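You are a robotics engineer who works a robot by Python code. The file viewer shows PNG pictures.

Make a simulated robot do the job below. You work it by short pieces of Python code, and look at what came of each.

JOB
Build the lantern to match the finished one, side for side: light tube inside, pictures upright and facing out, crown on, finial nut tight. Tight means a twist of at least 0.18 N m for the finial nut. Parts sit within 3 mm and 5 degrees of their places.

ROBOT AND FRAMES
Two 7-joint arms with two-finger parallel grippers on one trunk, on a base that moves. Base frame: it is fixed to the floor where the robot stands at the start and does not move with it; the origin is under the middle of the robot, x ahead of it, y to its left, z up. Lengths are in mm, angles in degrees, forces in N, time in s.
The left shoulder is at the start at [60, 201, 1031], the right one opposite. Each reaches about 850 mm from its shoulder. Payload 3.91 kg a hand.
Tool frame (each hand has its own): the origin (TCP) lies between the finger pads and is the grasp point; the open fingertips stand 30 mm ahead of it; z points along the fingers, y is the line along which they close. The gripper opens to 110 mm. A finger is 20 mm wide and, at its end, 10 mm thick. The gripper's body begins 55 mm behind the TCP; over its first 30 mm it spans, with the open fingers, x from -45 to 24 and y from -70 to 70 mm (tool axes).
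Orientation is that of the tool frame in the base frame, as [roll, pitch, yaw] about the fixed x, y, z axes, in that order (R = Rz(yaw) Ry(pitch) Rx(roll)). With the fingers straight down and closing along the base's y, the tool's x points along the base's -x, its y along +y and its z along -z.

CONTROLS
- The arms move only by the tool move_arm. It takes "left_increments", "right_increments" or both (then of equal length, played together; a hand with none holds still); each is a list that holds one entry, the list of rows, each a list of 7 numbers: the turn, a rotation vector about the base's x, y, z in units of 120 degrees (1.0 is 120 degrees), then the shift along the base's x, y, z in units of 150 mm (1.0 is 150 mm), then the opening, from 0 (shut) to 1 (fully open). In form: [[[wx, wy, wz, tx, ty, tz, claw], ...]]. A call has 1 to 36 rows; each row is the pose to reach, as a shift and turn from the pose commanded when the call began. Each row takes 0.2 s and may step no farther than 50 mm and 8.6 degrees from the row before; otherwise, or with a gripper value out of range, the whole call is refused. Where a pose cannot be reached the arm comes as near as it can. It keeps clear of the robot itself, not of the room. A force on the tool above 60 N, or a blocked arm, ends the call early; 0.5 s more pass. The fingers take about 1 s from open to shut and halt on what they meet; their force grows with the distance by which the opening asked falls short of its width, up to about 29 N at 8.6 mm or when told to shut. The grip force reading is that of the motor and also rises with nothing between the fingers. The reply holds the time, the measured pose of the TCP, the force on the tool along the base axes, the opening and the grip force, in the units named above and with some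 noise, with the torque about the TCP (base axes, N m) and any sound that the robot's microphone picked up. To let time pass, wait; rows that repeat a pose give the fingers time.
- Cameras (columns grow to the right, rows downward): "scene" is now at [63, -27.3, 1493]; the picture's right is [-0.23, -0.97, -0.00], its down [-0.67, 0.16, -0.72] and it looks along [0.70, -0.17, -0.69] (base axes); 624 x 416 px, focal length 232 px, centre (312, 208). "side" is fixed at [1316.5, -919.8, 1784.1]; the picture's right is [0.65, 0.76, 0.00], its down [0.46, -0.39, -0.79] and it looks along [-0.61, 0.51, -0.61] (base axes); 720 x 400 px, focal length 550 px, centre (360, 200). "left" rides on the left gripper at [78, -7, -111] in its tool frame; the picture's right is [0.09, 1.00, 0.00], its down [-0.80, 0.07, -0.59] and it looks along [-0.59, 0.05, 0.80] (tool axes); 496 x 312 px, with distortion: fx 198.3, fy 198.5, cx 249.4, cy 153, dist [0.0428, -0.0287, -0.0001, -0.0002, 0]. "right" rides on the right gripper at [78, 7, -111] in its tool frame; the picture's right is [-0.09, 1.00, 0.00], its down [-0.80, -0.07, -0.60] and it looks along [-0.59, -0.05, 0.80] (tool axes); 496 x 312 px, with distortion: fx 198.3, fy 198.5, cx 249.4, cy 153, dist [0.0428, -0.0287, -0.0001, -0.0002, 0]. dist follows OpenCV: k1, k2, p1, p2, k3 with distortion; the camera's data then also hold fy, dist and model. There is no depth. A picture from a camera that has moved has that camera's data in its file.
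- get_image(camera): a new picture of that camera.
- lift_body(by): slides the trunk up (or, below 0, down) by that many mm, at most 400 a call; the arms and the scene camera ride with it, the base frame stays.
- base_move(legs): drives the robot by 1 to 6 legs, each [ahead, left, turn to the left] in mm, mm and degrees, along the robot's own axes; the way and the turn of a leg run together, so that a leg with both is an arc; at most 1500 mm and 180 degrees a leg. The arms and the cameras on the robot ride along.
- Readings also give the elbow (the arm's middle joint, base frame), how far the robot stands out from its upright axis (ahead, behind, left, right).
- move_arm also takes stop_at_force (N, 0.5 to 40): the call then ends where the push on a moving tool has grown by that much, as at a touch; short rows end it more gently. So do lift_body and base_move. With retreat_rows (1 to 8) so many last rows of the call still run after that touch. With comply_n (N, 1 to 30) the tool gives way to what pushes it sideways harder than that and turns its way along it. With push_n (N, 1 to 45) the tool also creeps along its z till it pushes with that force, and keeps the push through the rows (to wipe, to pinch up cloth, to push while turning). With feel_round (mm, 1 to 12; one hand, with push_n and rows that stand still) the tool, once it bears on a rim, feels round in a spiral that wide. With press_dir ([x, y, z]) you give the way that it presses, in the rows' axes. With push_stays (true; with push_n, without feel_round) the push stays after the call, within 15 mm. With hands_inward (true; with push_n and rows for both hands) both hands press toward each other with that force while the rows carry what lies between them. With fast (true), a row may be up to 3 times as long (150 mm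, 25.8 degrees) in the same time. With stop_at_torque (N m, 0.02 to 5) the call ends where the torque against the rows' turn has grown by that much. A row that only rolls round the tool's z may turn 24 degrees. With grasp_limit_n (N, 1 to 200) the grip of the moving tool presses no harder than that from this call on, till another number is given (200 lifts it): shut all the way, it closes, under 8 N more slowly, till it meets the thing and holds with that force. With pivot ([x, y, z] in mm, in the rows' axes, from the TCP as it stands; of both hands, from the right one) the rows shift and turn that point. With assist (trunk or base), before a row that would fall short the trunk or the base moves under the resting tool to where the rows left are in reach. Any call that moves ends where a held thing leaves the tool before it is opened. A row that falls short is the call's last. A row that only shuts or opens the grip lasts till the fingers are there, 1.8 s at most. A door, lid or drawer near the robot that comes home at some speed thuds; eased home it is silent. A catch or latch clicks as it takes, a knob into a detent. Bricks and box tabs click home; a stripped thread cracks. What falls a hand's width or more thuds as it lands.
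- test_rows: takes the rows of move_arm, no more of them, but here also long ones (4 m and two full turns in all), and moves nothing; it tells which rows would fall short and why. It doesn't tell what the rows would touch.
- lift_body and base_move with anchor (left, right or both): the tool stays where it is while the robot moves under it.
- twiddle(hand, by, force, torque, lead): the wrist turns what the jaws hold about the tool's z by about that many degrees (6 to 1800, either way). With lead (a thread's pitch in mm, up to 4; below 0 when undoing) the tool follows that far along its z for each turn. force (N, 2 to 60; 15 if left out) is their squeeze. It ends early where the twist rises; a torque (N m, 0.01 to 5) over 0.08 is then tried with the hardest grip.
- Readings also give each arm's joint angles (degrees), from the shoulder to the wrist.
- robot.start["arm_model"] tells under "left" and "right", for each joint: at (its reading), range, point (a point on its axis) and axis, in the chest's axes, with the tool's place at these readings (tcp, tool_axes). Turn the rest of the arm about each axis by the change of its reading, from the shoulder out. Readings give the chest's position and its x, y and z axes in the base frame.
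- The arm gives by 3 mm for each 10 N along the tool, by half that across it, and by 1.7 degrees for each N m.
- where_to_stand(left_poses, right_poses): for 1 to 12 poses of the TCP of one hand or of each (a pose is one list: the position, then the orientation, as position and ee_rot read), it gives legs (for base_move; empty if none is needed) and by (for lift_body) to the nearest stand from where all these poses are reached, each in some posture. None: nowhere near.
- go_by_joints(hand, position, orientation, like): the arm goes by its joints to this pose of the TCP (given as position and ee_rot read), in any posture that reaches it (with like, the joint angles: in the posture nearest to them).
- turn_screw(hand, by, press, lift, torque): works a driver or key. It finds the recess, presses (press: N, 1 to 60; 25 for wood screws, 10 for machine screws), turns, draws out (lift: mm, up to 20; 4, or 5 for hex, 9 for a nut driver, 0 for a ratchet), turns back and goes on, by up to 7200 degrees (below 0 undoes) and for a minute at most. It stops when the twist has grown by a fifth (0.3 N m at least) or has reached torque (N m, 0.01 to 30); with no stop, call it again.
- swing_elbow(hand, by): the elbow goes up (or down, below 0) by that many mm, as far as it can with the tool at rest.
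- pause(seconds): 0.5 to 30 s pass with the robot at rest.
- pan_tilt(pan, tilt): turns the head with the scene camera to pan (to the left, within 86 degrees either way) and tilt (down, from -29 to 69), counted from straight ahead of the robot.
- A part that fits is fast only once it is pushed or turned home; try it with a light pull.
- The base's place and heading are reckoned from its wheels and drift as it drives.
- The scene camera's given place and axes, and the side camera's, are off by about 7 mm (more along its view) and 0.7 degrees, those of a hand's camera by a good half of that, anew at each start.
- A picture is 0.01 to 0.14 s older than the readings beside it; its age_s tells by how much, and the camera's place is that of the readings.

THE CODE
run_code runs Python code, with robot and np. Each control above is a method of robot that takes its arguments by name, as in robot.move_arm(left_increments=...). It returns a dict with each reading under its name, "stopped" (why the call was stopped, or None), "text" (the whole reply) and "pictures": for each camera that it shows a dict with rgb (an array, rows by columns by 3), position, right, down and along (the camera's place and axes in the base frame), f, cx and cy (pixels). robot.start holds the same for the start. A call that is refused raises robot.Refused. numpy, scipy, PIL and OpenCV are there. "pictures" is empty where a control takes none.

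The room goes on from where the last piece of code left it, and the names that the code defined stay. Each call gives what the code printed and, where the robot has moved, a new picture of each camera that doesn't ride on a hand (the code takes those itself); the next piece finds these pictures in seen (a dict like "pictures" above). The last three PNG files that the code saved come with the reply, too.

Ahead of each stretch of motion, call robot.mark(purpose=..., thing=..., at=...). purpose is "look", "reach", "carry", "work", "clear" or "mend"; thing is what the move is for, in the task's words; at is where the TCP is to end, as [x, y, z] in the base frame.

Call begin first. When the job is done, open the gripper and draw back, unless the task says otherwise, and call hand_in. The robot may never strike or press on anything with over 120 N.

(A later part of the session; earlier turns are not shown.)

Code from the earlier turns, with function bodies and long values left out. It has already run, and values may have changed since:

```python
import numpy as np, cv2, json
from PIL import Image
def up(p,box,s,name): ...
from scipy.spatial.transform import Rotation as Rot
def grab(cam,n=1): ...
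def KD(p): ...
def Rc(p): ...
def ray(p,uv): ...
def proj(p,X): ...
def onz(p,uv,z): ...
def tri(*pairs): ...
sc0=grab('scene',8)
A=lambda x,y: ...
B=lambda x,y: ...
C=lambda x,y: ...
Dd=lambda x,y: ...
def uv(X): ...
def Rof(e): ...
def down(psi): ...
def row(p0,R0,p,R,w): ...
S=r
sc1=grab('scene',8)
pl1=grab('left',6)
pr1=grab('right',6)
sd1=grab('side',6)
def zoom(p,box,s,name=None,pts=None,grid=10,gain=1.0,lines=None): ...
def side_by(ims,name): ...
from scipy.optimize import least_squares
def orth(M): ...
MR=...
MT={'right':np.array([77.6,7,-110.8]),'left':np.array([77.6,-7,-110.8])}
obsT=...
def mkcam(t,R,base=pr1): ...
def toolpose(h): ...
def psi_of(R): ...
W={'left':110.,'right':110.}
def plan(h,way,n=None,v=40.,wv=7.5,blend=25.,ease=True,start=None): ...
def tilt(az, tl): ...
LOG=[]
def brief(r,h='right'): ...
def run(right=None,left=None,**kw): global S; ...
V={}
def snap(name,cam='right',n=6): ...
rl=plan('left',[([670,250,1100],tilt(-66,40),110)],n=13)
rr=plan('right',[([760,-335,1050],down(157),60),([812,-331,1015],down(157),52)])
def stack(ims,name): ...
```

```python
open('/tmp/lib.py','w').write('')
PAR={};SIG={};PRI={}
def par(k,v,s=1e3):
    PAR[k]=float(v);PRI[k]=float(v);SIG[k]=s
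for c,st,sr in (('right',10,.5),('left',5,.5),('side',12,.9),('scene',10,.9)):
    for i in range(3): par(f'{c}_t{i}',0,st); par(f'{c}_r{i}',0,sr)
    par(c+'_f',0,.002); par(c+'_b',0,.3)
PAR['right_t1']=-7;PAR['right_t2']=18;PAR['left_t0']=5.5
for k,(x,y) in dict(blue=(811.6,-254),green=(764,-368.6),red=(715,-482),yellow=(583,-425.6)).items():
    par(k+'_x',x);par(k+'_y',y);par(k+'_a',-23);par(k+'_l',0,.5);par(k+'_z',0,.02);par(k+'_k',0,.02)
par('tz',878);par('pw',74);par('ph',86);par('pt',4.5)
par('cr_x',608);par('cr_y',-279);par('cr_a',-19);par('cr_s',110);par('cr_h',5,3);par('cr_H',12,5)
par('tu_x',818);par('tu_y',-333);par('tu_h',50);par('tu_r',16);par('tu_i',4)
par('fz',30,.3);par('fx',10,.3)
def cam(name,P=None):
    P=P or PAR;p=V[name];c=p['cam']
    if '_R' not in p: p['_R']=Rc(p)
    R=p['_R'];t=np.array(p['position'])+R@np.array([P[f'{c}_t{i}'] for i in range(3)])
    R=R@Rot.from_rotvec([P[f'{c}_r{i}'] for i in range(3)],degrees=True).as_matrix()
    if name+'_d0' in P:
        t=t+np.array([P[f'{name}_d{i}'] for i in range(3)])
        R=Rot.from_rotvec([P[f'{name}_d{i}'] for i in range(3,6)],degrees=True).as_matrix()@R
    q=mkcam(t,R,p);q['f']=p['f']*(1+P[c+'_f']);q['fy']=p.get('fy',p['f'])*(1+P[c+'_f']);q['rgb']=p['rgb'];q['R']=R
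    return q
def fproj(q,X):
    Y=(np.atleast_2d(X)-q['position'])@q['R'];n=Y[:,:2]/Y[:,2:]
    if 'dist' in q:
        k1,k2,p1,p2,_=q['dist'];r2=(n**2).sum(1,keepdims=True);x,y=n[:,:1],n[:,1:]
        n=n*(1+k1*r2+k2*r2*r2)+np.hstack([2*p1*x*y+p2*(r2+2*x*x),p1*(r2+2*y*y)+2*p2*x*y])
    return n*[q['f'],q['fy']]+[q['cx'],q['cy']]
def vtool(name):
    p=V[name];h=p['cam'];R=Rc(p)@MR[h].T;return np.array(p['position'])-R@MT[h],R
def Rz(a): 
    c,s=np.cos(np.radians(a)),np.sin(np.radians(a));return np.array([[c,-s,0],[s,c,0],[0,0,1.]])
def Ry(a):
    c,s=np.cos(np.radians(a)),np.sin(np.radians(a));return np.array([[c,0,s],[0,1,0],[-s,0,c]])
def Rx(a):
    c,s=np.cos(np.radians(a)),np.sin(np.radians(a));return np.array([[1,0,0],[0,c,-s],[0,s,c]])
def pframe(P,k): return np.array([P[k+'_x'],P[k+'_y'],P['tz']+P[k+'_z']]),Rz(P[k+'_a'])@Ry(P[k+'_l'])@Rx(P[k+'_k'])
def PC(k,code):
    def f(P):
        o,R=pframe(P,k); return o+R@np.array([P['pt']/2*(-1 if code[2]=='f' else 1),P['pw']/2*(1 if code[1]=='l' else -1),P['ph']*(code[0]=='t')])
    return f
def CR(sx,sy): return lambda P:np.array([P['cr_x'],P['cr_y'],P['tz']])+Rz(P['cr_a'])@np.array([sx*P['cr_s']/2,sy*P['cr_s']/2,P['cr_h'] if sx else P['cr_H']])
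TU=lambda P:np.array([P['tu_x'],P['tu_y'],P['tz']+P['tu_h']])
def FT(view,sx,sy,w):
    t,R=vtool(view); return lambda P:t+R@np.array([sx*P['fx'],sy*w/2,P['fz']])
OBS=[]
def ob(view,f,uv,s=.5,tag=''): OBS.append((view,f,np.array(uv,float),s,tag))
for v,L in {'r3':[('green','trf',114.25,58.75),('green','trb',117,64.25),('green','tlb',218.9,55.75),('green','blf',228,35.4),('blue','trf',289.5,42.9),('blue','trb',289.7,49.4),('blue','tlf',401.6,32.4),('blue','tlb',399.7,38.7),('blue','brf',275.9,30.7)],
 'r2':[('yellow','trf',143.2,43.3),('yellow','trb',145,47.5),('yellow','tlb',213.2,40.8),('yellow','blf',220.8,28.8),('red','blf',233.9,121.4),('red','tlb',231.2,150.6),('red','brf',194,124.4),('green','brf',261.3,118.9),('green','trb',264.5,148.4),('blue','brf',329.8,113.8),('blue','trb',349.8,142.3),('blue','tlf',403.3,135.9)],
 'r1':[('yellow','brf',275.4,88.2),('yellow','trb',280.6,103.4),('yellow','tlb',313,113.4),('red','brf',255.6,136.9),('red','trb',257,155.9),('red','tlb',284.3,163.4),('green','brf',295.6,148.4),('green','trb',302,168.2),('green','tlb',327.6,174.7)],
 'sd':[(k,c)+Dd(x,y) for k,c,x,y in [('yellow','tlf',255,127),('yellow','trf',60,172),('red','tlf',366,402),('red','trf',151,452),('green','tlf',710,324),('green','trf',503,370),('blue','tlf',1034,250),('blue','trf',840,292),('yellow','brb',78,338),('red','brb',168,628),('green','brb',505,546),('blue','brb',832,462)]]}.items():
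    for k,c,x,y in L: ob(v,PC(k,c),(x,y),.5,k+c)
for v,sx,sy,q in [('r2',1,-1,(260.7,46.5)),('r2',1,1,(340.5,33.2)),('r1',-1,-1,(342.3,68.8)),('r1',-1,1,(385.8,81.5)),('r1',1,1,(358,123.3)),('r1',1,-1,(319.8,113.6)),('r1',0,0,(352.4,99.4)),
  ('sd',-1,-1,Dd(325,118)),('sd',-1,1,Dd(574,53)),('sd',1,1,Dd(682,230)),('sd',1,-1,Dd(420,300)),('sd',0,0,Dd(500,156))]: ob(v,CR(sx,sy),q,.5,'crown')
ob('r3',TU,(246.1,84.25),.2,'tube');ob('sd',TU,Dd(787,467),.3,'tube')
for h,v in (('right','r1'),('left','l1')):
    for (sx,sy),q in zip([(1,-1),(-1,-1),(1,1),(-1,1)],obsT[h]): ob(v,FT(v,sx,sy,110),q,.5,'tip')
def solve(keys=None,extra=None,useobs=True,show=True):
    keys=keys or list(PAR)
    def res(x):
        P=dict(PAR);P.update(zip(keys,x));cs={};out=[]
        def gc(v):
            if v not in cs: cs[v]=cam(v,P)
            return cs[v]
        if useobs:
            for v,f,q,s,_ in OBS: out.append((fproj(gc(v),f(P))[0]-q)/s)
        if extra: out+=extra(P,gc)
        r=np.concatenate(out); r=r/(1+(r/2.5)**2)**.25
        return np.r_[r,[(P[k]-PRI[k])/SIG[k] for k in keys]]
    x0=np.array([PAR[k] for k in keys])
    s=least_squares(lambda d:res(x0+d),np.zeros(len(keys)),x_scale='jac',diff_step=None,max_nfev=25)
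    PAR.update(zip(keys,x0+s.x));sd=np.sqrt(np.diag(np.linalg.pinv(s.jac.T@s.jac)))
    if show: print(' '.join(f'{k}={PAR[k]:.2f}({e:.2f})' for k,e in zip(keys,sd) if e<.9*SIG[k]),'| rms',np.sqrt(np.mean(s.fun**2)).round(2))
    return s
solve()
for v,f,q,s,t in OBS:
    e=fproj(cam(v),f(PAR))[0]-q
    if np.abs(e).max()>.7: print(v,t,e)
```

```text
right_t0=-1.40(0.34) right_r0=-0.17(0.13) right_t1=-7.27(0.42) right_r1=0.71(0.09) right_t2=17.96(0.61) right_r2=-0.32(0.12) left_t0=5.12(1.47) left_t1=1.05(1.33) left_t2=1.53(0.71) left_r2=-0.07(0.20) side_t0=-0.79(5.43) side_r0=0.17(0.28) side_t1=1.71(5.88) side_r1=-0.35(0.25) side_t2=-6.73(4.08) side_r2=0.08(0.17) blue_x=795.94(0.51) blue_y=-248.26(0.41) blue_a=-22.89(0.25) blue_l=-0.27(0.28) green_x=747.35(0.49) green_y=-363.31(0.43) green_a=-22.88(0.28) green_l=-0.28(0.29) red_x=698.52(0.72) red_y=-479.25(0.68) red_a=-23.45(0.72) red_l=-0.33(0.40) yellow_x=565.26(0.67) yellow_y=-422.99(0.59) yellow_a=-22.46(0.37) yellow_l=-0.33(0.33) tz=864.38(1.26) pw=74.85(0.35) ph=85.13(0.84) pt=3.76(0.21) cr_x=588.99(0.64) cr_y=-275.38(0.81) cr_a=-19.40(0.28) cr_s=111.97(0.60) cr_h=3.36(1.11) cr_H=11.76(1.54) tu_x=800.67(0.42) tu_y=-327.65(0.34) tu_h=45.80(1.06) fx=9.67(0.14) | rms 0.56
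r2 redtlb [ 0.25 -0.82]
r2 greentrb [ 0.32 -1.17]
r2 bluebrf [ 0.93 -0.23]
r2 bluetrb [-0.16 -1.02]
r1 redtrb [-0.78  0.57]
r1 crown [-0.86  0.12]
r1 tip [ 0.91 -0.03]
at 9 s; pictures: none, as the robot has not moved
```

```python
from scipy.ndimage import map_coordinates, gaussian_filter1d
from scipy.spatial import cKDTree
# shapes: ('box',origin,R,lo,hi) or ('cyl',origin,R,r,z0,z1)
def g_panel(P,k,fr=None):
    o,R=fr if fr else pframe(P,k); return ('box',o,R,np.array([-P['pt']/2,-P['pw']/2,0]),np.array([P['pt']/2,P['pw']/2,P['ph']]))
def g_holder(P,k):
    o=np.array([PRI.get(k+'_hx',PAR[k+'_x']),PRI.get(k+'_hy',PAR[k+'_y']),P['tz']]);return ('box',o,Rz(-23),np.array([-9.5,-31,0]),np.array([9.5,31,13.]))
def g_grip(view,w):
    t,R=vtool(view); L=[]
    for s in (1,-1):
        for th_,z0,z1 in ((11,-60,31),(19,-60,12)):
            a,b=sorted((s*(w/2-.7),s*(w/2+th_)));L.append(('box',t,R,np.array([-11,a,z0]),np.array([11,b,z1])))
    L.append(('box',t,R,np.array([-45,-75,-80]),np.array([26,75,-54.])))
    return L
def hit(sh,o,X):
    d=(X-o)@sh[2];oo=(o-sh[1])@sh[2];L=np.linalg.norm(d,axis=1)
    with np.errstate(all='ignore'):
        if sh[0]=='box':
            a=(sh[3]-oo)/d;b=(sh[4]-oo)/d;t0=np.minimum(a,b).max(1);t1=np.maximum(a,b).min(1)
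        else:
            A_=(d[:,:2]**2).sum(1);B_=d[:,:2]@oo[:2];C_=oo[:2]@oo[:2]-sh[3]**2;D_=np.sqrt(B_**2-A_*C_)
            a=(sh[4]-oo[2])/d[:,2];b=(sh[5]-oo[2])/d[:,2]
            t0=np.maximum((-B_-D_)/A_,np.minimum(a,b));t1=np.minimum((-B_+D_)/A_,np.maximum(a,b))
        return ((np.minimum(t1,1)-np.maximum(t0,0))*L>.25)
def pts_of(sh,U):
    if sh[0]=='box': return sh[1]+(sh[3]+U*(sh[4]-sh[3]))@sh[2].T
    return sh[1]+np.c_[U[:,:2]*sh[3],sh[4]+U[:,2]*(sh[5]-sh[4])]@sh[2].T
def edges_of(sh,q,step=1.5):
    oo=(q['position']-sh[1])@sh[2];out=[]
    if sh[0]=='box':
        front=lambda ax,s:(oo[ax]>sh[4][ax]) if s else (oo[ax]<sh[3][ax])
        for ax in range(3):
            i,j=[a for a in range(3) if a!=ax]
            for si in (0,1):
                for sj in (0,1):
                    nf=int(front(i,si))+int(front(j,sj))
                    if nf==0: continue
                    U=np.zeros((2,3));U[:,i]=si;U[:,j]=sj;U[1,ax]=1
                    X=pts_of(sh,U)
                    if ((X-q['position'])@q['along']).min()<15: continue
                    Lp=np.linalg.norm(np.diff(fproj(q,X),axis=0))
                    if Lp>1500 or Lp<3.2: continue
                    m=max(1,int((Lp-3)/step));tt=(1.5+(np.arange(m)+.5)*(Lp-3)/m)/Lp
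                    UU=U[0]+tt[:,None]*(U[1]-U[0]);out.append((UU,np.tile((U[1]-U[0])*1e-3,(m,1)),nf,f'{"xyz"[ax]}{si}{sj}'))
    else:
        px=sh[3]*q['f']/np.linalg.norm(oo-[0,0,sh[5]]);m=max(8,int(6.28*px/step));a=np.arange(m)*6.2832/m
        for z in (0,1):
            out.append((np.c_[np.cos(a),np.sin(a),np.full(m,z)],np.c_[-np.sin(a),np.cos(a),np.zeros(m)]*1e-3,1,f'c{z}'))
        d=np.hypot(*oo[:2])
        if d>sh[3]:
            for s in (1,-1):
                a=np.arctan2(oo[1],oo[0])+s*np.arccos(sh[3]/d);U=np.array([[np.cos(a),np.sin(a),0],[np.cos(a),np.sin(a),1]])
                Lp=np.linalg.norm(np.diff(fproj(q,pts_of(sh,U)),axis=0))
                if 4<Lp<1500:
                    m=max(1,int((Lp-3)/step));tt=(1.5+(np.arange(m)+.5)*(Lp-3)/m)/Lp
                    out.append((U[0]+tt[:,None]*(U[1]-U[0]),np.tile([0,0,1e-3],(m,1)),1,'s'))
    return out
def measure(view,shapes,occ=(),rng=2.0,sep=2.2,crease=False,thr=4.,skip=()):
    """shapes: {name: f(P)}; returns edge observations"""
    q=cam(view);img=V[view]['rgb'].astype(float);H_,W_=img.shape[:2]
    ev={k:f(PAR) for k,f in shapes.items()};allsh=list(ev.values())+list(occ);C_=[]
    for k,sh in ev.items():
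        for U,dU,nf,tag in edges_of(sh,q):
            X=pts_of(sh,U);u=fproj(q,X);t=fproj(q,pts_of(sh,U+dU))-u;t/=np.linalg.norm(t,axis=1,keepdims=True)
            ok=(u[:,0]>3)&(u[:,0]<W_-4)&(u[:,1]>3)&(u[:,1]<H_-4)&((X-q['position'])@q['along']>15)
            Y=(X-q['position'])@q['R'];ok&=np.hypot(Y[:,0],Y[:,1])<1.6*Y[:,2]
            for s2 in allsh:
                if k.endswith('hole') and s2[0]=='x': continue
                ok&=~hit(s2,q['position'],X)
            if ok.any(): C_.append([k,tag,nf,U[ok],u[ok],t[ok]])
    if not C_: return []
    allu=np.vstack([c[4] for c in C_]);ids=np.concatenate([np.full(len(c[4]),i) for i,c in enumerate(C_)]);tree=cKDTree(allu)
    ts=np.arange(-rng-1,rng+1.01,.2);E=[]
    for i,(k,tag,nf,U,u,t) in enumerate(C_):
        if (nf==2 and not crease) or k.startswith('_') or (k,tag) in skip: continue
        n=np.c_[-t[:,1],t[:,0]];keep=[];dd=[];cc=[]
        for j in range(len(u)):
            if any(ids[m]!=i for m in tree.query_ball_point(u[j],sep)): continue
            g=u[j]+ts[:,None,None]*n[j]+np.array([-.6,0,.6])[None,:,None]*t[j]
            pr_=np.stack([map_coordinates(img[:,:,c],[g[...,1],g[...,0]],order=1).mean(1) for c in range(3)],1)
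            G=gaussian_filter1d(pr_,2.2,axis=0,order=1,mode='nearest')/.2;G=np.linalg.norm(G,axis=1)
            pk=[m for m in range(5,len(ts)-5) if G[m]>=G[m-1] and G[m]>G[m+1] and G[m]>thr]
            if not pk: continue
            m=max(pk,key=lambda m:G[m]*np.exp(-.5*(ts[m]/(rng*.8))**2))
            d=ts[m]+.2*.5*(G[m-1]-G[m+1])/(G[m-1]-2*G[m]+G[m+1])
            a_,b_=pr_[max(m-7,0)].sum(),pr_[min(m+7,len(ts)-1)].sum()
            keep.append(j);dd.append(d);cc.append((b_-a_)/(a_+b_+1))
        if keep: E.append(dict(view=view,name=k,f=shapes[k],tag=tag,U=U[keep],n=n[keep],m=u[keep]+np.array(dd)[:,None]*n[keep],c=np.array(cc)))
    return E
def eres(E):
    G={}
    for e in E:
        g=G.setdefault((e['view'],e['name']),[e['f'],[],[],[],[],[]]);N=len(e['U'])
        g[1].append(e['U']);g[2].append(e['n']);g[3].append(e['m']);g[4].append(e['c']);g[5].append(np.full(N,np.sqrt(.3**2+.15**2*N)))
    G={k:[g[0]]+[np.concatenate(a) for a in g[1:]] for k,g in G.items()}
    def ex(P,gc):
        return [(((fproj(gc(v),pts_of(f(P),U))-m)*n).sum(1)+P[V[v]['cam']+'_b']*c)/s for (v,_),(f,U,n,m,c,s) in G.items()]
    return ex
def show(view,E,box,s,shapes=None,gain=1.3,name=None,occ=()):
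    im=zoom(V[view],box,s,gain=gain,grid=20);q=cam(view);f=lambda u:tuple(int(round(((u[i]-int(box[i])+.5)*s-.5)*16)) for i in (0,1))
    if shapes:
        ev=[g(PAR) for g in shapes.values()]
        for sh in ev:
            for U,dU,nf,tag in edges_of(sh,q,.7):
                X=pts_of(sh,U);ok=np.ones(len(X),bool)
                for s2 in ev+list(occ): ok&=~hit(s2,q['position'],X)
                for u in fproj(q,X[ok]):
                    if np.abs(u).max()<2000: cv2.circle(im,f(u),12,(0,255,255),-1,cv2.LINE_AA,4)
    for e in E:
        if e['view']==view:
            for u in e['m']: cv2.circle(im,f(u),20,(255,0,255),-1,cv2.LINE_AA,4)
    if name: Image.fromarray(im).save(name)
    return im
COL=['blue','green','red','yellow']
TRAY={k:(lambda P,k=k:g_panel(P,k)) for k in COL}
TRAY.update({'_h'+k:(lambda P,k=k:g_holder(P,k)) for k in COL})
TRAY['crown']=lambda P:('box',np.array([P['cr_x'],P['cr_y'],P['tz']]),Rz(P['cr_a']),np.array([-P['cr_s']/2,-P['cr_s']/2,0]),np.array([P['cr_s']/2,P['cr_s']/2,P['cr_h']]))
TRAY['tube']=lambda P:('cyl',np.array([P['tu_x'],P['tu_y'],P['tz']]),np.eye(3),P['tu_r'],0,P['tu_h'])
for o in range(len(OBS)):
    v,f,q,s,t=OBS[o]
    if t not in('tip','tube'): OBS[o]=(v,f,q,1.0,t)
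V['r1']['w']=110;V['l1']['w']=110
PAR['tu_r']=15.
EDG={}
for it in range(2):
    for v in ('r1','r2','r3','l1','l2','sd','sc1'):
        EDG[v]=measure(v,TRAY,g_grip(v,V[v]['w']) if v[0] in 'rl' else (),rng=2.5 if it==0 else 1.5,sep=2.0 if v[0]=='r' else 1.3) if (v!='sc1' and v[0]!='l') else []
    solve(extra=eres(sum(EDG.values(),[])))
show('r3',EDG['r3'],(0,0,420,120),3,TRAY,name='a.png');show('r2',EDG['r2'],(130,0,420,170),5,TRAY,name='b.png');show('sd',EDG['sd'],(290,230,480,360),7,TRAY,name='c.png')
```

```text
right_t0=-1.34(0.29) right_r0=-0.29(0.09) right_t1=-7.61(0.35) right_r1=0.67(0.06) right_t2=17.62(0.61) right_r2=-0.49(0.10) right_b=-0.47(0.19) left_t0=5.12(1.47) left_t1=1.04(1.33) left_t2=1.52(0.71) left_r2=-0.07(0.20) side_t0=-3.43(4.27) side_r0=-0.11(0.20) side_t1=-4.16(4.06) side_r1=-0.26(0.20) side_t2=-7.12(3.31) side_r2=-0.08(0.12) side_b=-0.05(0.15) blue_x=795.86(0.36) blue_y=-248.33(0.33) blue_a=-23.08(0.16) blue_l=-0.36(0.18) green_x=747.14(0.38) green_y=-363.77(0.34) green_a=-22.84(0.18) green_l=-0.31(0.18) red_x=698.57(0.51) red_y=-479.47(0.48) red_a=-23.28(0.21) red_l=-0.46(0.19) yellow_x=564.81(0.50) yellow_y=-423.37(0.54) yellow_a=-22.60(0.24) yellow_l=0.10(0.23) tz=862.43(0.90) pw=75.06(0.25) ph=86.67(0.64) pt=3.95(0.16) cr_x=589.46(0.61) cr_y=-276.07(0.68) cr_a=-19.42(0.25) cr_s=112.11(0.84) cr_h=5.92(1.09) cr_H=13.08(2.43) tu_x=800.48(0.33) tu_y=-327.68(0.28) tu_h=48.33(0.68) tu_r=15.94(0.12) fx=9.69(0.14) | rms 0.53
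right_t0=-1.44(0.28) right_r0=-0.26(0.09) right_t1=-7.52(0.35) right_r1=0.69(0.06) right_t2=17.57(0.61) right_r2=-0.43(0.10) right_f=-0.00(0.00) right_b=-0.47(0.17) left_t0=5.12(1.47) left_t1=1.04(1.33) left_t2=1.52(0.71) left_r2=-0.07(0.20) side_t0=-2.71(4.20) side_r0=0.03(0.17) side_t1=-1.57(3.69) side_r1=-0.28(0.19) side_t2=-7.53(3.24) side_r2=-0.01(0.12) side_b=-0.04(0.15) blue_x=795.86(0.36) blue_y=-248.26(0.33) blue_a=-23.07(0.16) blue_l=-0.31(0.18) green_x=747.11(0.38) green_y=-363.65(0.34) green_a=-22.91(0.17) green_l=-0.29(0.18) red_x=698.18(0.50) red_y=-479.21(0.48) red_a=-23.14(0.20) red_l=-0.20(0.18) yellow_x=564.77(0.50) yellow_y=-423.12(0.53) yellow_a=-22.68(0.24) yellow_l=0.14(0.23) tz=862.01(0.86) pw=75.02(0.24) ph=87.22(0.56) pt=3.90(0.16) cr_x=589.30(0.55) cr_y=-276.00(0.67) cr_a=-19.46(0.24) cr_s=112.31(0.74) cr_h=6.79(0.98) cr_H=13.85(2.38) tu_x=800.50(0.32) tu_y=-327.71(0.27) tu_h=48.60(0.59) tu_r=16.14(0.12) fx=9.69(0.14) | rms 0.42
at 9 s; pictures: a.png, b.png, c.png
```

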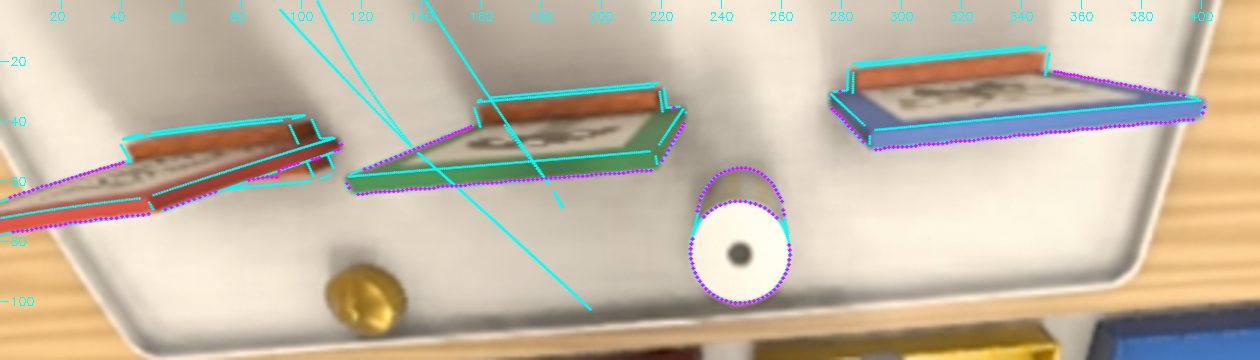

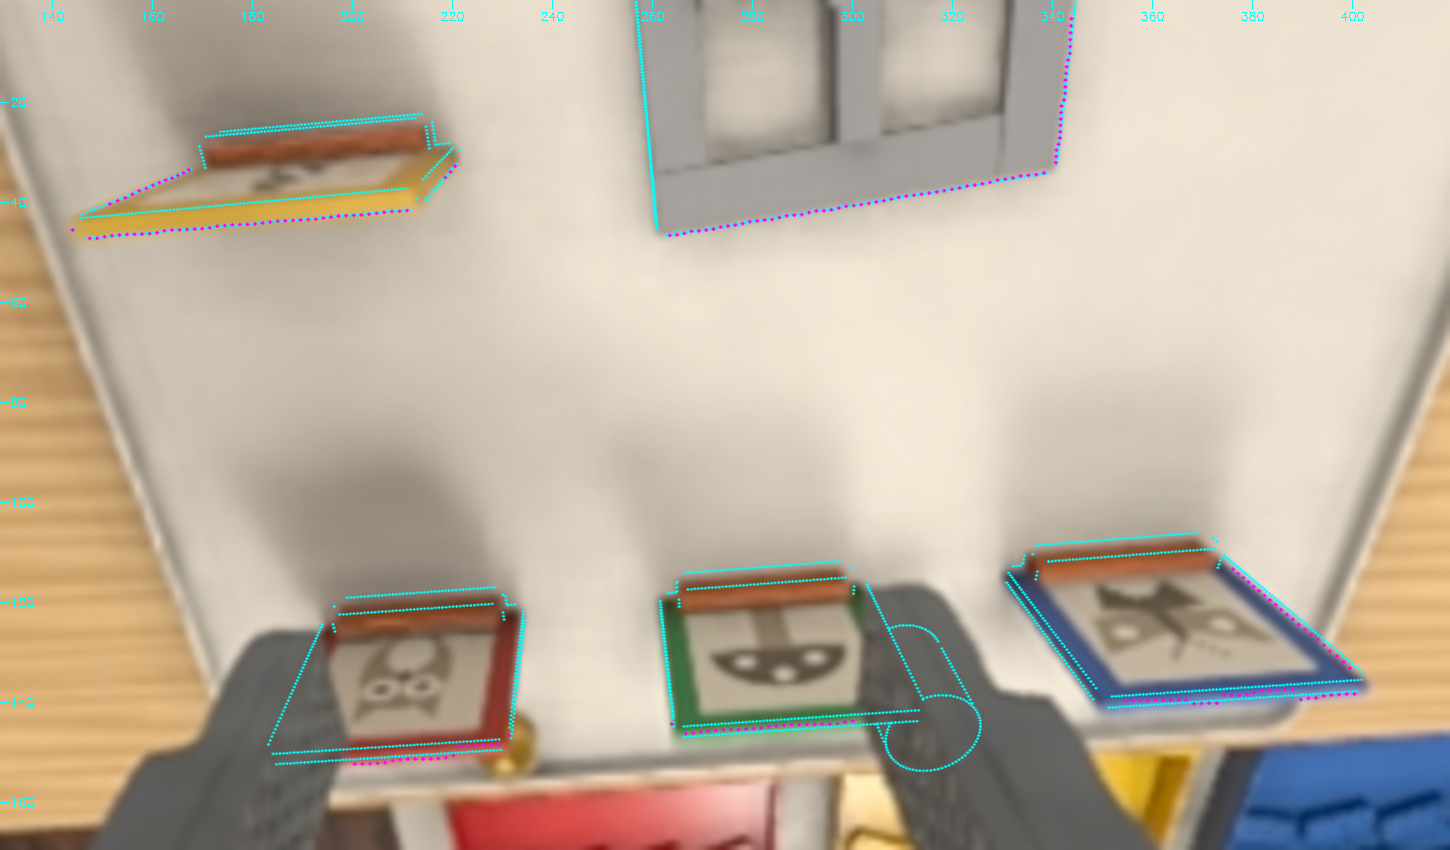

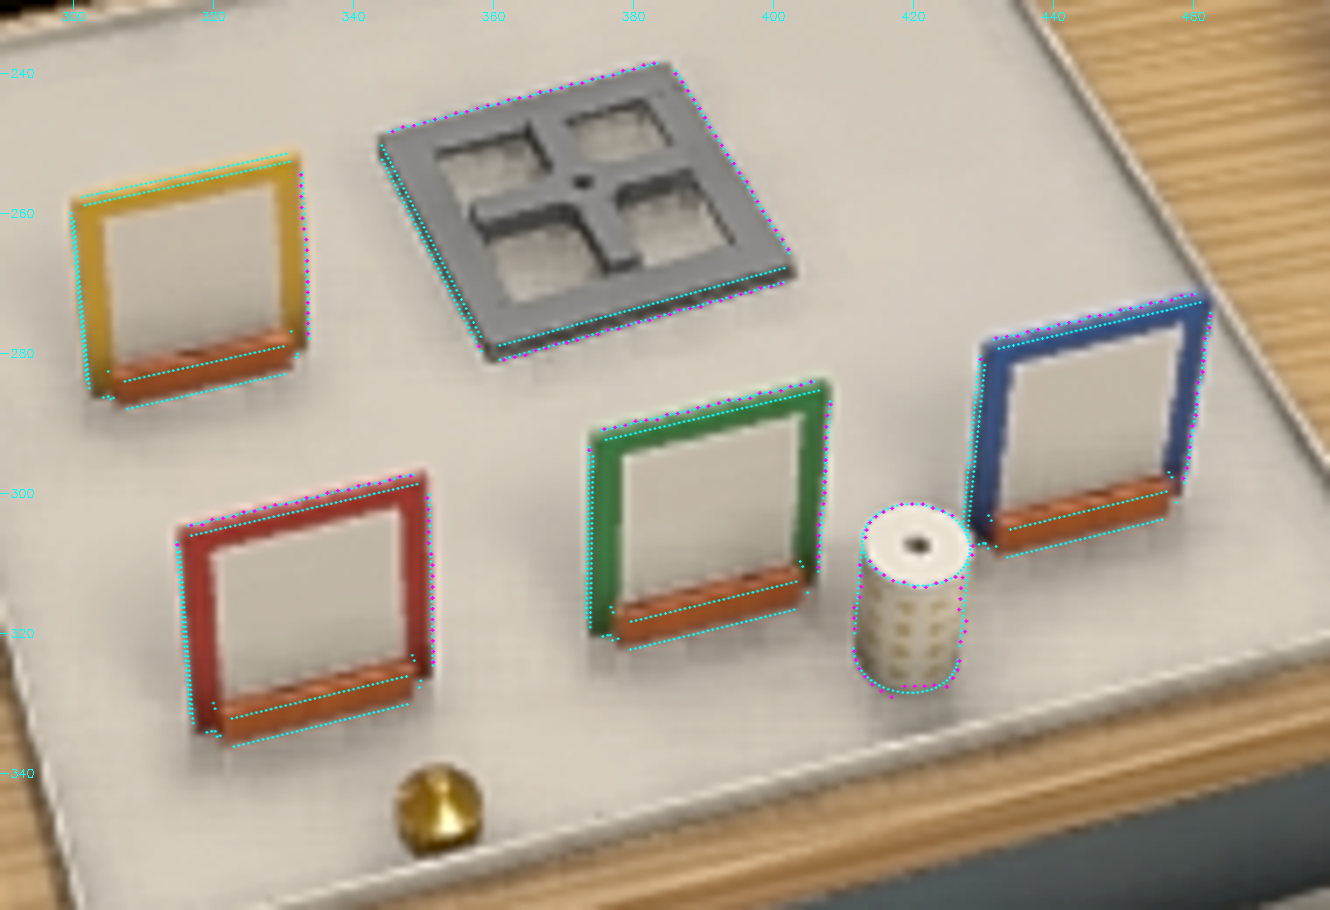

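```python
side_by([zoom(V['l2'],(195,35,285,130),8,gain=1.5),zoom(V['l1'],(195,98,260,172),10,gain=1.5)],'a.png')
side_by([zoom(V['sd3'],(474,190,550,265),10,gain=1.5),zoom(V['sc2'],(243,220,300,285),11,gain=1.5)],'b.png')
zoom(V['r1'],(410,115,496,195),10,'c.png',gain=1.5)
```

```text
at 9 s; pictures: a.png, b.png, c.png
```

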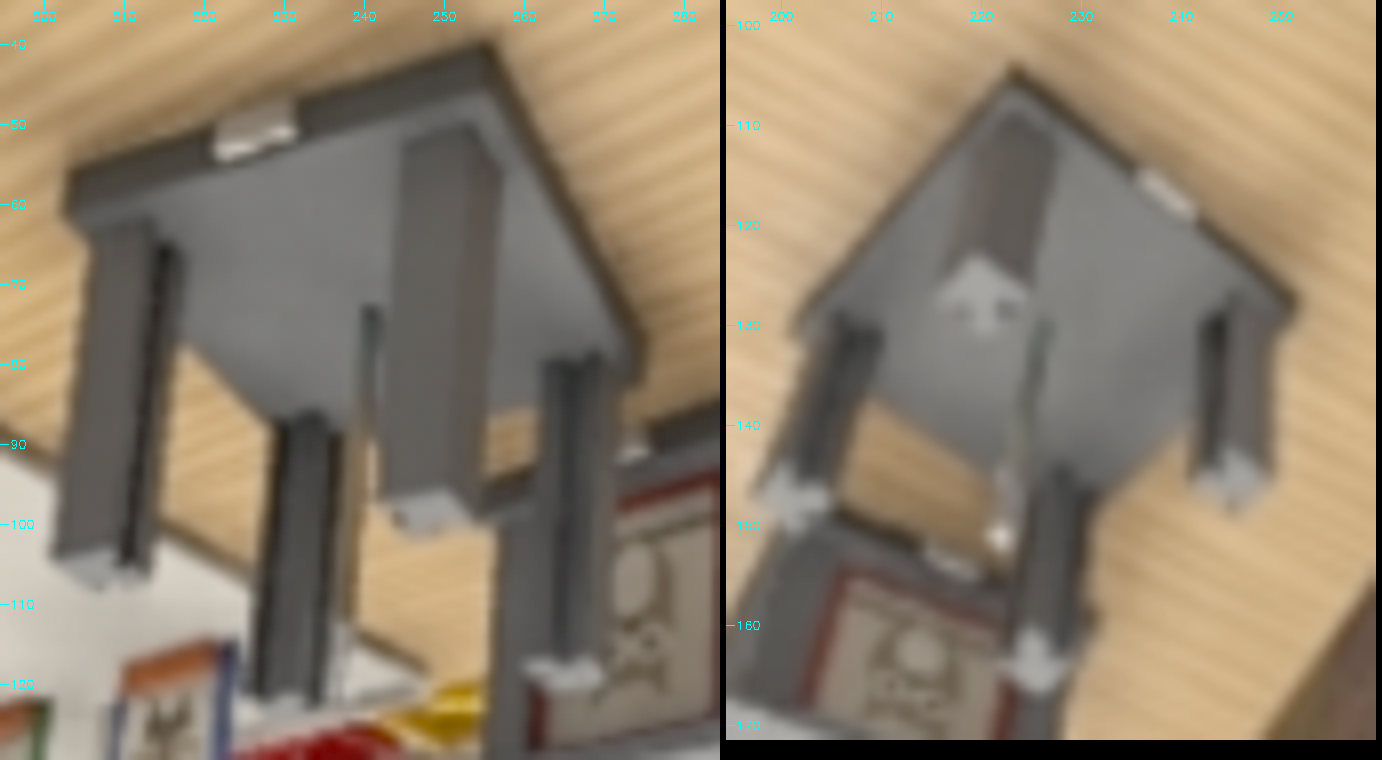

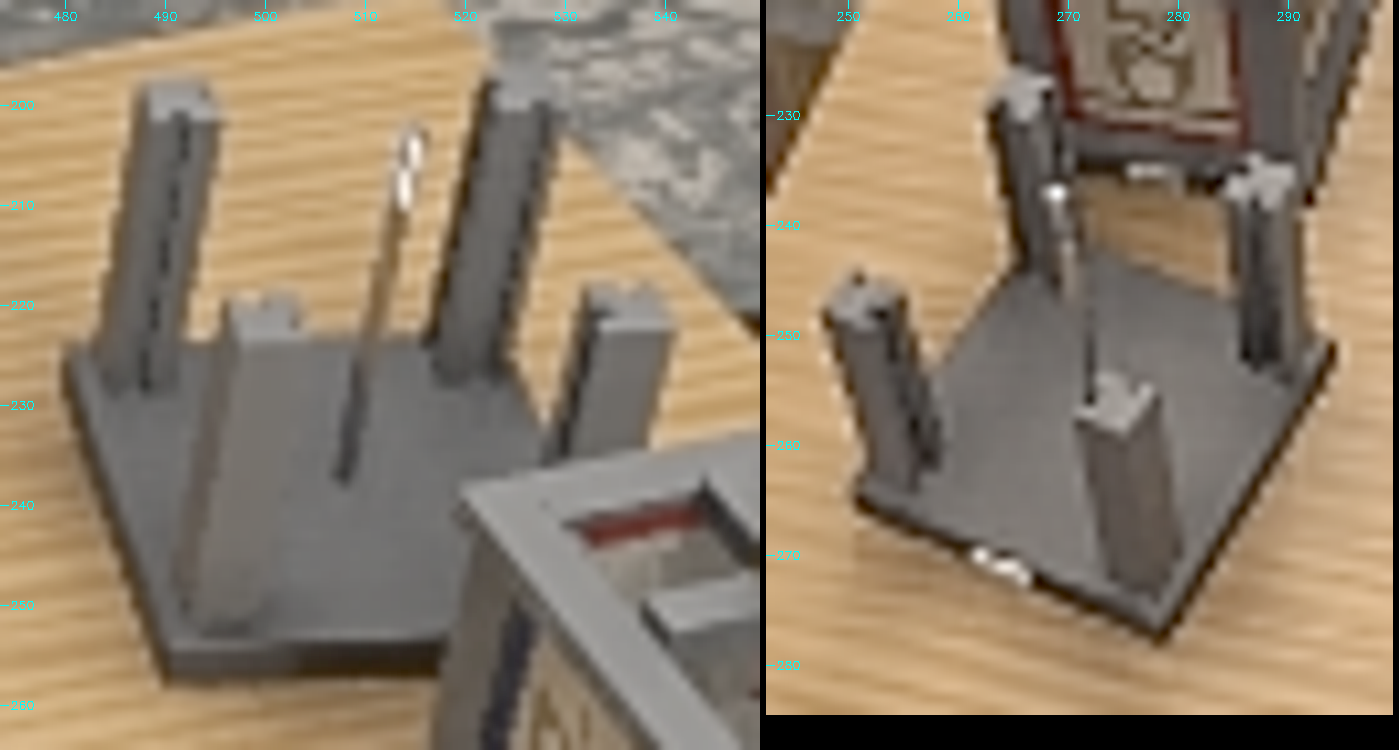

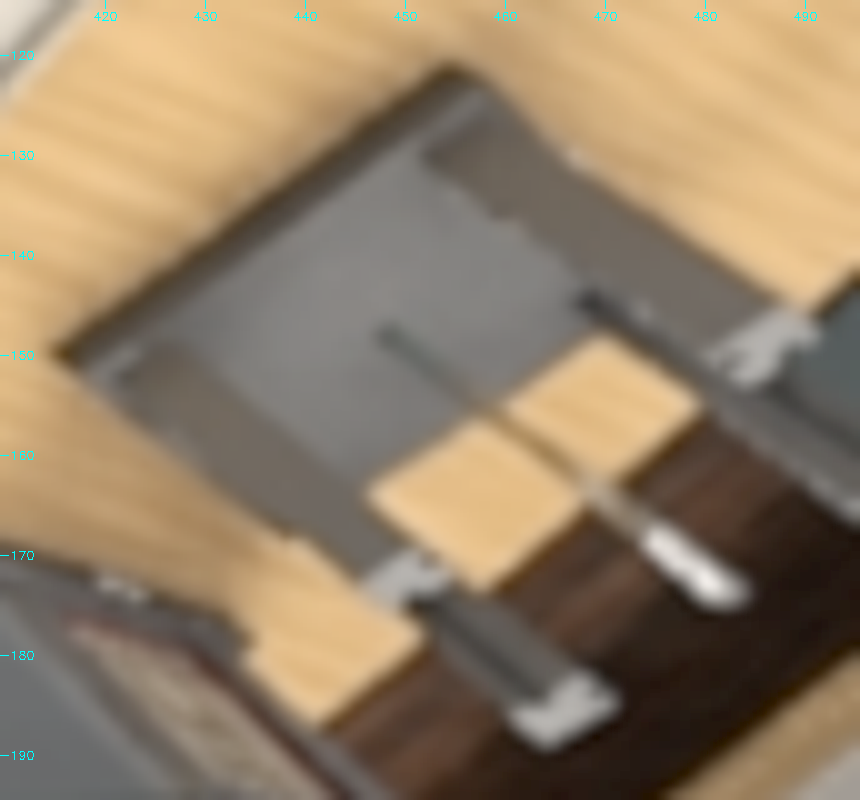

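```python
par('L_x',755);par('L_y',25);par('L_a',-37);par('bz',860);par('ls',54);par('lt',10);par('lo',49);par('li',33,3);par('lh',88);par('rh',110);par('rr',2,.3);par('rR',3,.5);par('rl',20,3)
def lframe(P,L='L'): return np.array([P[L+'_x'],P[L+'_y'],P['bz']+P['lt']]),Rz(P[L+'_a'])
def LP(kind,sx=0,sy=0,L='L'):
    def f(P):
        o,R=lframe(P,L)
        s,z={'b':(P['ls'],-P['lt']),'t':(P['ls'],0),'p':(P['lo'],P['lh']),'f':(0,0),'r':(0,P['rh'])}[kind]
        return o+R@np.array([sx*s,sy*s,z])
    return f
for v,L in {'l2':[('b',-1,1,255.5,39.75),('b',-1,-1,202.9,56.4),('t',-1,1,255.2,45.5),('t',-1,-1,202.7,61.1),('b',1,1,275.1,76.6),('f',0,0,240.9,72.6),('p',-1,-1,201,104.2),('p',-1,1,251,95.5)],
 'l1':[('b',-1,-1,223.5,104.1),('b',-1,1,251.8,127.6),('r',0,0,221.9,151.5),('f',0,0,226.2,129.5)],
 'sd':[('b',1,-1,490.1,258.1),('t',-1,-1,480.1,223.8),('f',0,0,507.8,238),('r',0,0,514.6,203),('p',1,-1,497.1,223.5),('p',1,1,540.9,222.2),('p',-1,-1,487.7,197.7)],
 'r1':[('b',-1,-1,455,120.8),('b',1,-1,414.5,149.6),('f',0,0,448,147.8),('r',0,0,482.7,174)],
 'sc2':[('b',-1,-1,278.5,278.1),('b',-1,1,250.8,265.4),('t',1,-1,294.5,250.4),('r',0,0,268.9,237)]}.items():
    for k,sx,sy,x,y in L: ob(v,LP(k,sx,sy),(x,y),.7,f'L{k}{sx}{sy}')
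def LANT(L='L'):
    d={'plate':lambda P:('box',*lframe(P,L),np.array([-P['ls'],-P['ls'],-P['lt']]),np.array([P['ls'],P['ls'],0]))}
    for sx in (1,-1):
        for sy in (1,-1):
            d[f'post{sx}{sy}']=lambda P,sx=sx,sy=sy:('box',*lframe(P,L),np.array([min(sx*P['lo'],sx*P['li']),min(sy*P['lo'],sy*P['li']),0]),np.array([max(sx*P['lo'],sx*P['li']),max(sy*P['lo'],sy*P['li']),P['lh']]))
    d['_rod']=lambda P:('cyl',*lframe(P,L),P['rr'],0,P['rh']-P['rl'])
    d['_thr']=lambda P:('cyl',*lframe(P,L),P['rR'],P['rh']-P['rl'],P['rh'])
    return d
solve(extra=eres(sum(EDG.values(),[])),show=False)
LA=LANT()
for v in ('r1','r2','l1','l2','sd','sc2'):
    EDG['L'+v]=measure(v,LA,g_grip(v,V[v]['w']) if v[0] in 'rl' else (),rng=1.5,sep=1.5,thr=8)
EDG['sc2']=measure('sc2',TRAY,rng=2,sep=1.,thr=8)
solve(extra=eres(sum(EDG.values(),[])))
side_by([show('l2',EDG['Ll2'],(195,35,285,130),8,LA),show('l1',EDG['Ll1'],(195,98,260,172),10,LA)],'a.png')
side_by([show('sd',EDG['Lsd'],(474,190,550,265),10,LA),show('sc2',EDG['Lsc2'],(243,220,300,285),11,LA)],'b.png')
show('r1',EDG['Lr1'],(410,115,496,195),10,LA,name='c.png')
```

```text
right_t0=-1.72(0.26) right_r0=-0.38(0.06) right_t1=-7.63(0.30) right_r1=0.74(0.05) right_t2=16.98(0.54) right_r2=-0.45(0.06) right_f=-0.00(0.00) right_b=-0.42(0.11) left_t0=6.73(0.33) left_r0=-0.16(0.07) left_t1=0.67(0.37) left_r1=-0.39(0.07) left_t2=1.14(0.66) left_r2=-0.23(0.10) left_b=-0.27(0.12) side_t0=0.68(2.40) side_r0=0.28(0.12) side_t1=3.01(2.74) side_r1=-0.45(0.11) side_t2=-7.07(2.85) side_r2=-0.09(0.07) side_b=-0.10(0.10) scene_t0=-1.56(3.19) scene_r0=-1.17(0.22) scene_t1=3.84(3.08) scene_r1=-0.02(0.20) scene_t2=7.49(1.96) scene_r2=-0.80(0.09) scene_b=-0.12(0.09) blue_x=795.68(0.30) blue_y=-248.59(0.25) blue_a=-23.02(0.15) blue_l=-0.43(0.16) green_x=747.18(0.32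) green_y=-363.62(0.30) green_a=-22.87(0.16) green_l=-0.42(0.17) red_x=698.50(0.39) red_y=-478.89(0.39) red_a=-23.09(0.18) red_l=-0.34(0.17) yellow_x=565.04(0.40) yellow_y=-423.30(0.42) yellow_a=-22.64(0.22) yellow_l=-0.00(0.22) tz=863.62(0.58) pw=74.73(0.20) ph=86.60(0.47) pt=3.86(0.15) cr_x=588.91(0.36) cr_y=-276.79(0.41) cr_a=-19.36(0.21) cr_s=112.33(0.50) cr_h=7.49(0.79) cr_H=14.39(2.35) tu_x=800.25(0.27) tu_y=-327.74(0.25) tu_h=48.39(0.54) tu_r=16.07(0.10) fx=9.70(0.14) L_x=755.45(0.26) L_y=28.23(0.40) L_a=-37.34(0.10) bz=862.02(0.55) ls=57.45(0.17) lt=14.76(0.38) lo=51.85(0.10) li=34.19(0.10) lh=88.89(0.30) rh=110.16(1.15) | rms 0.49
at 9 s; pictures: a.png, b.png, c.png
```

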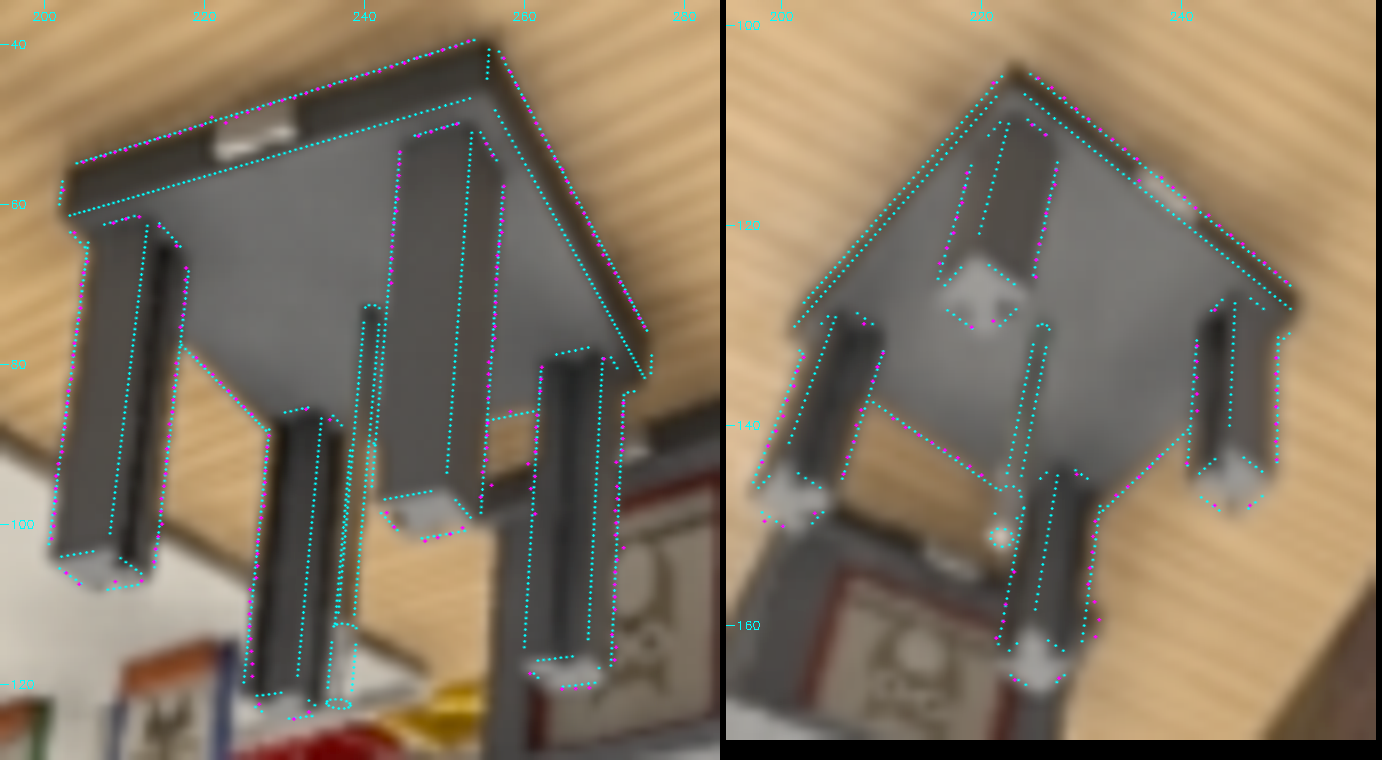

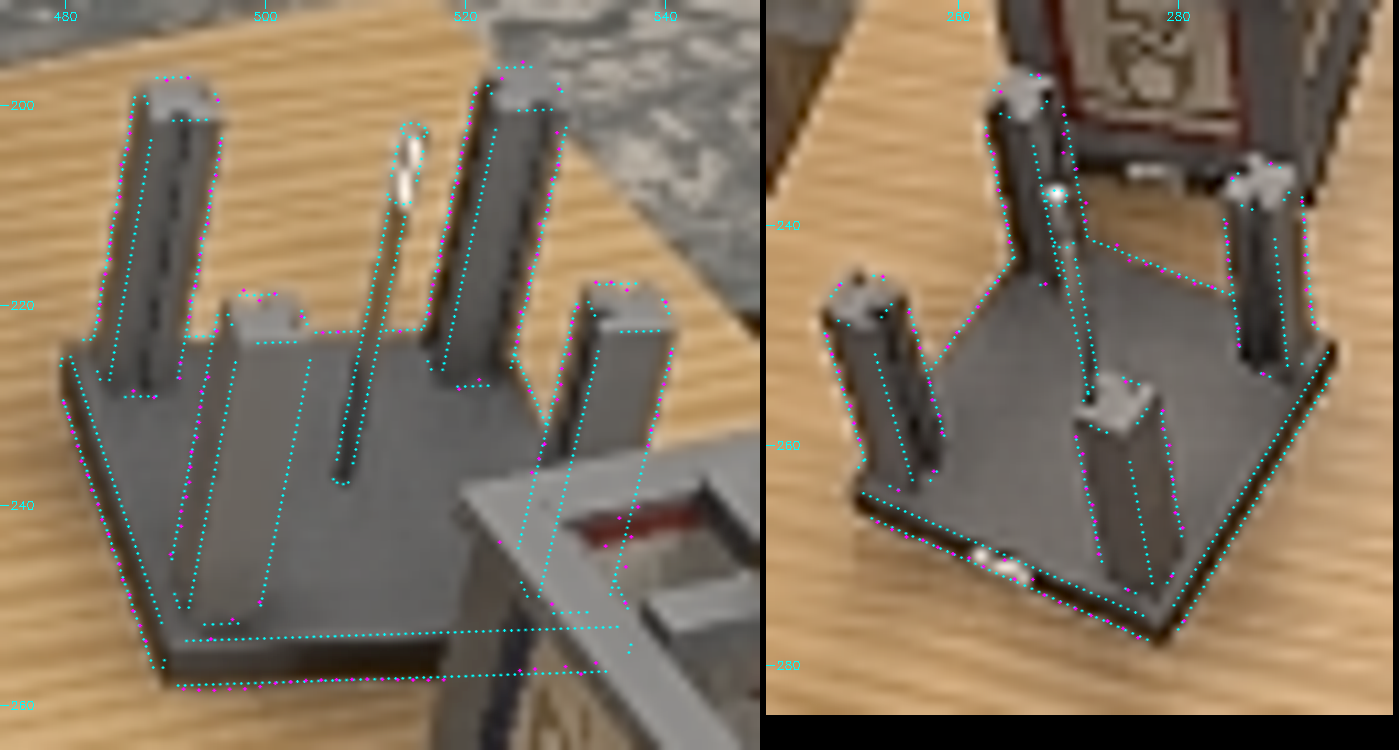

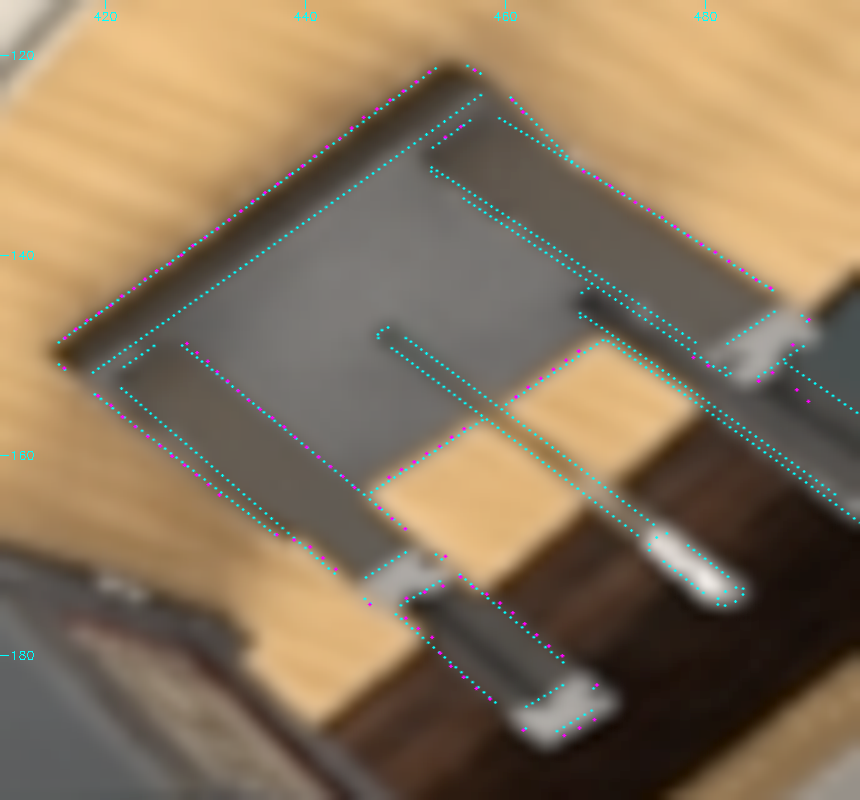

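```python
def where(h='right'):
    p,R=toolpose(h); print(h,'tool',p,R.as_euler('xyz',degrees=True)); return p,R
robot.mark(purpose='reach',thing='light tube',at=[800.3,-327.7,924.5])
run(right=plan('right',[([800.3,-327.7,975],down(157),48),([800.3,-327.7,924.5],down(157),44)],v=25))
where()
snap('r4');snap('sd4','side')
show('r4',[],(130,60,370,220),6,{k:TRAY[k] for k in ('tube','blue','green')},name='a.png');zoom(V['sd4'],(370,260,470,350),9,'b.png',grid=20)
```

```text
t 11.3 stop None | pos [799.3, -326.4, 925.3] rot [179.6, -0.5, 157.2] F [-0.4, 0.4, -0.7] T [0.0, -0.02, 0.01] w 43.9 g 0.1 q [18.8, 53.6, 7.3, 65.3, -29.1, 59.6, 22.7]
   > right joints allow a turn about the tool's z of: [190.0, -210.0]
right tool [ 799.56 -327.79  924.08] [179.73  -0.44 157.22]
at 11 s; pictures: scene, side, a.png, b.png
```

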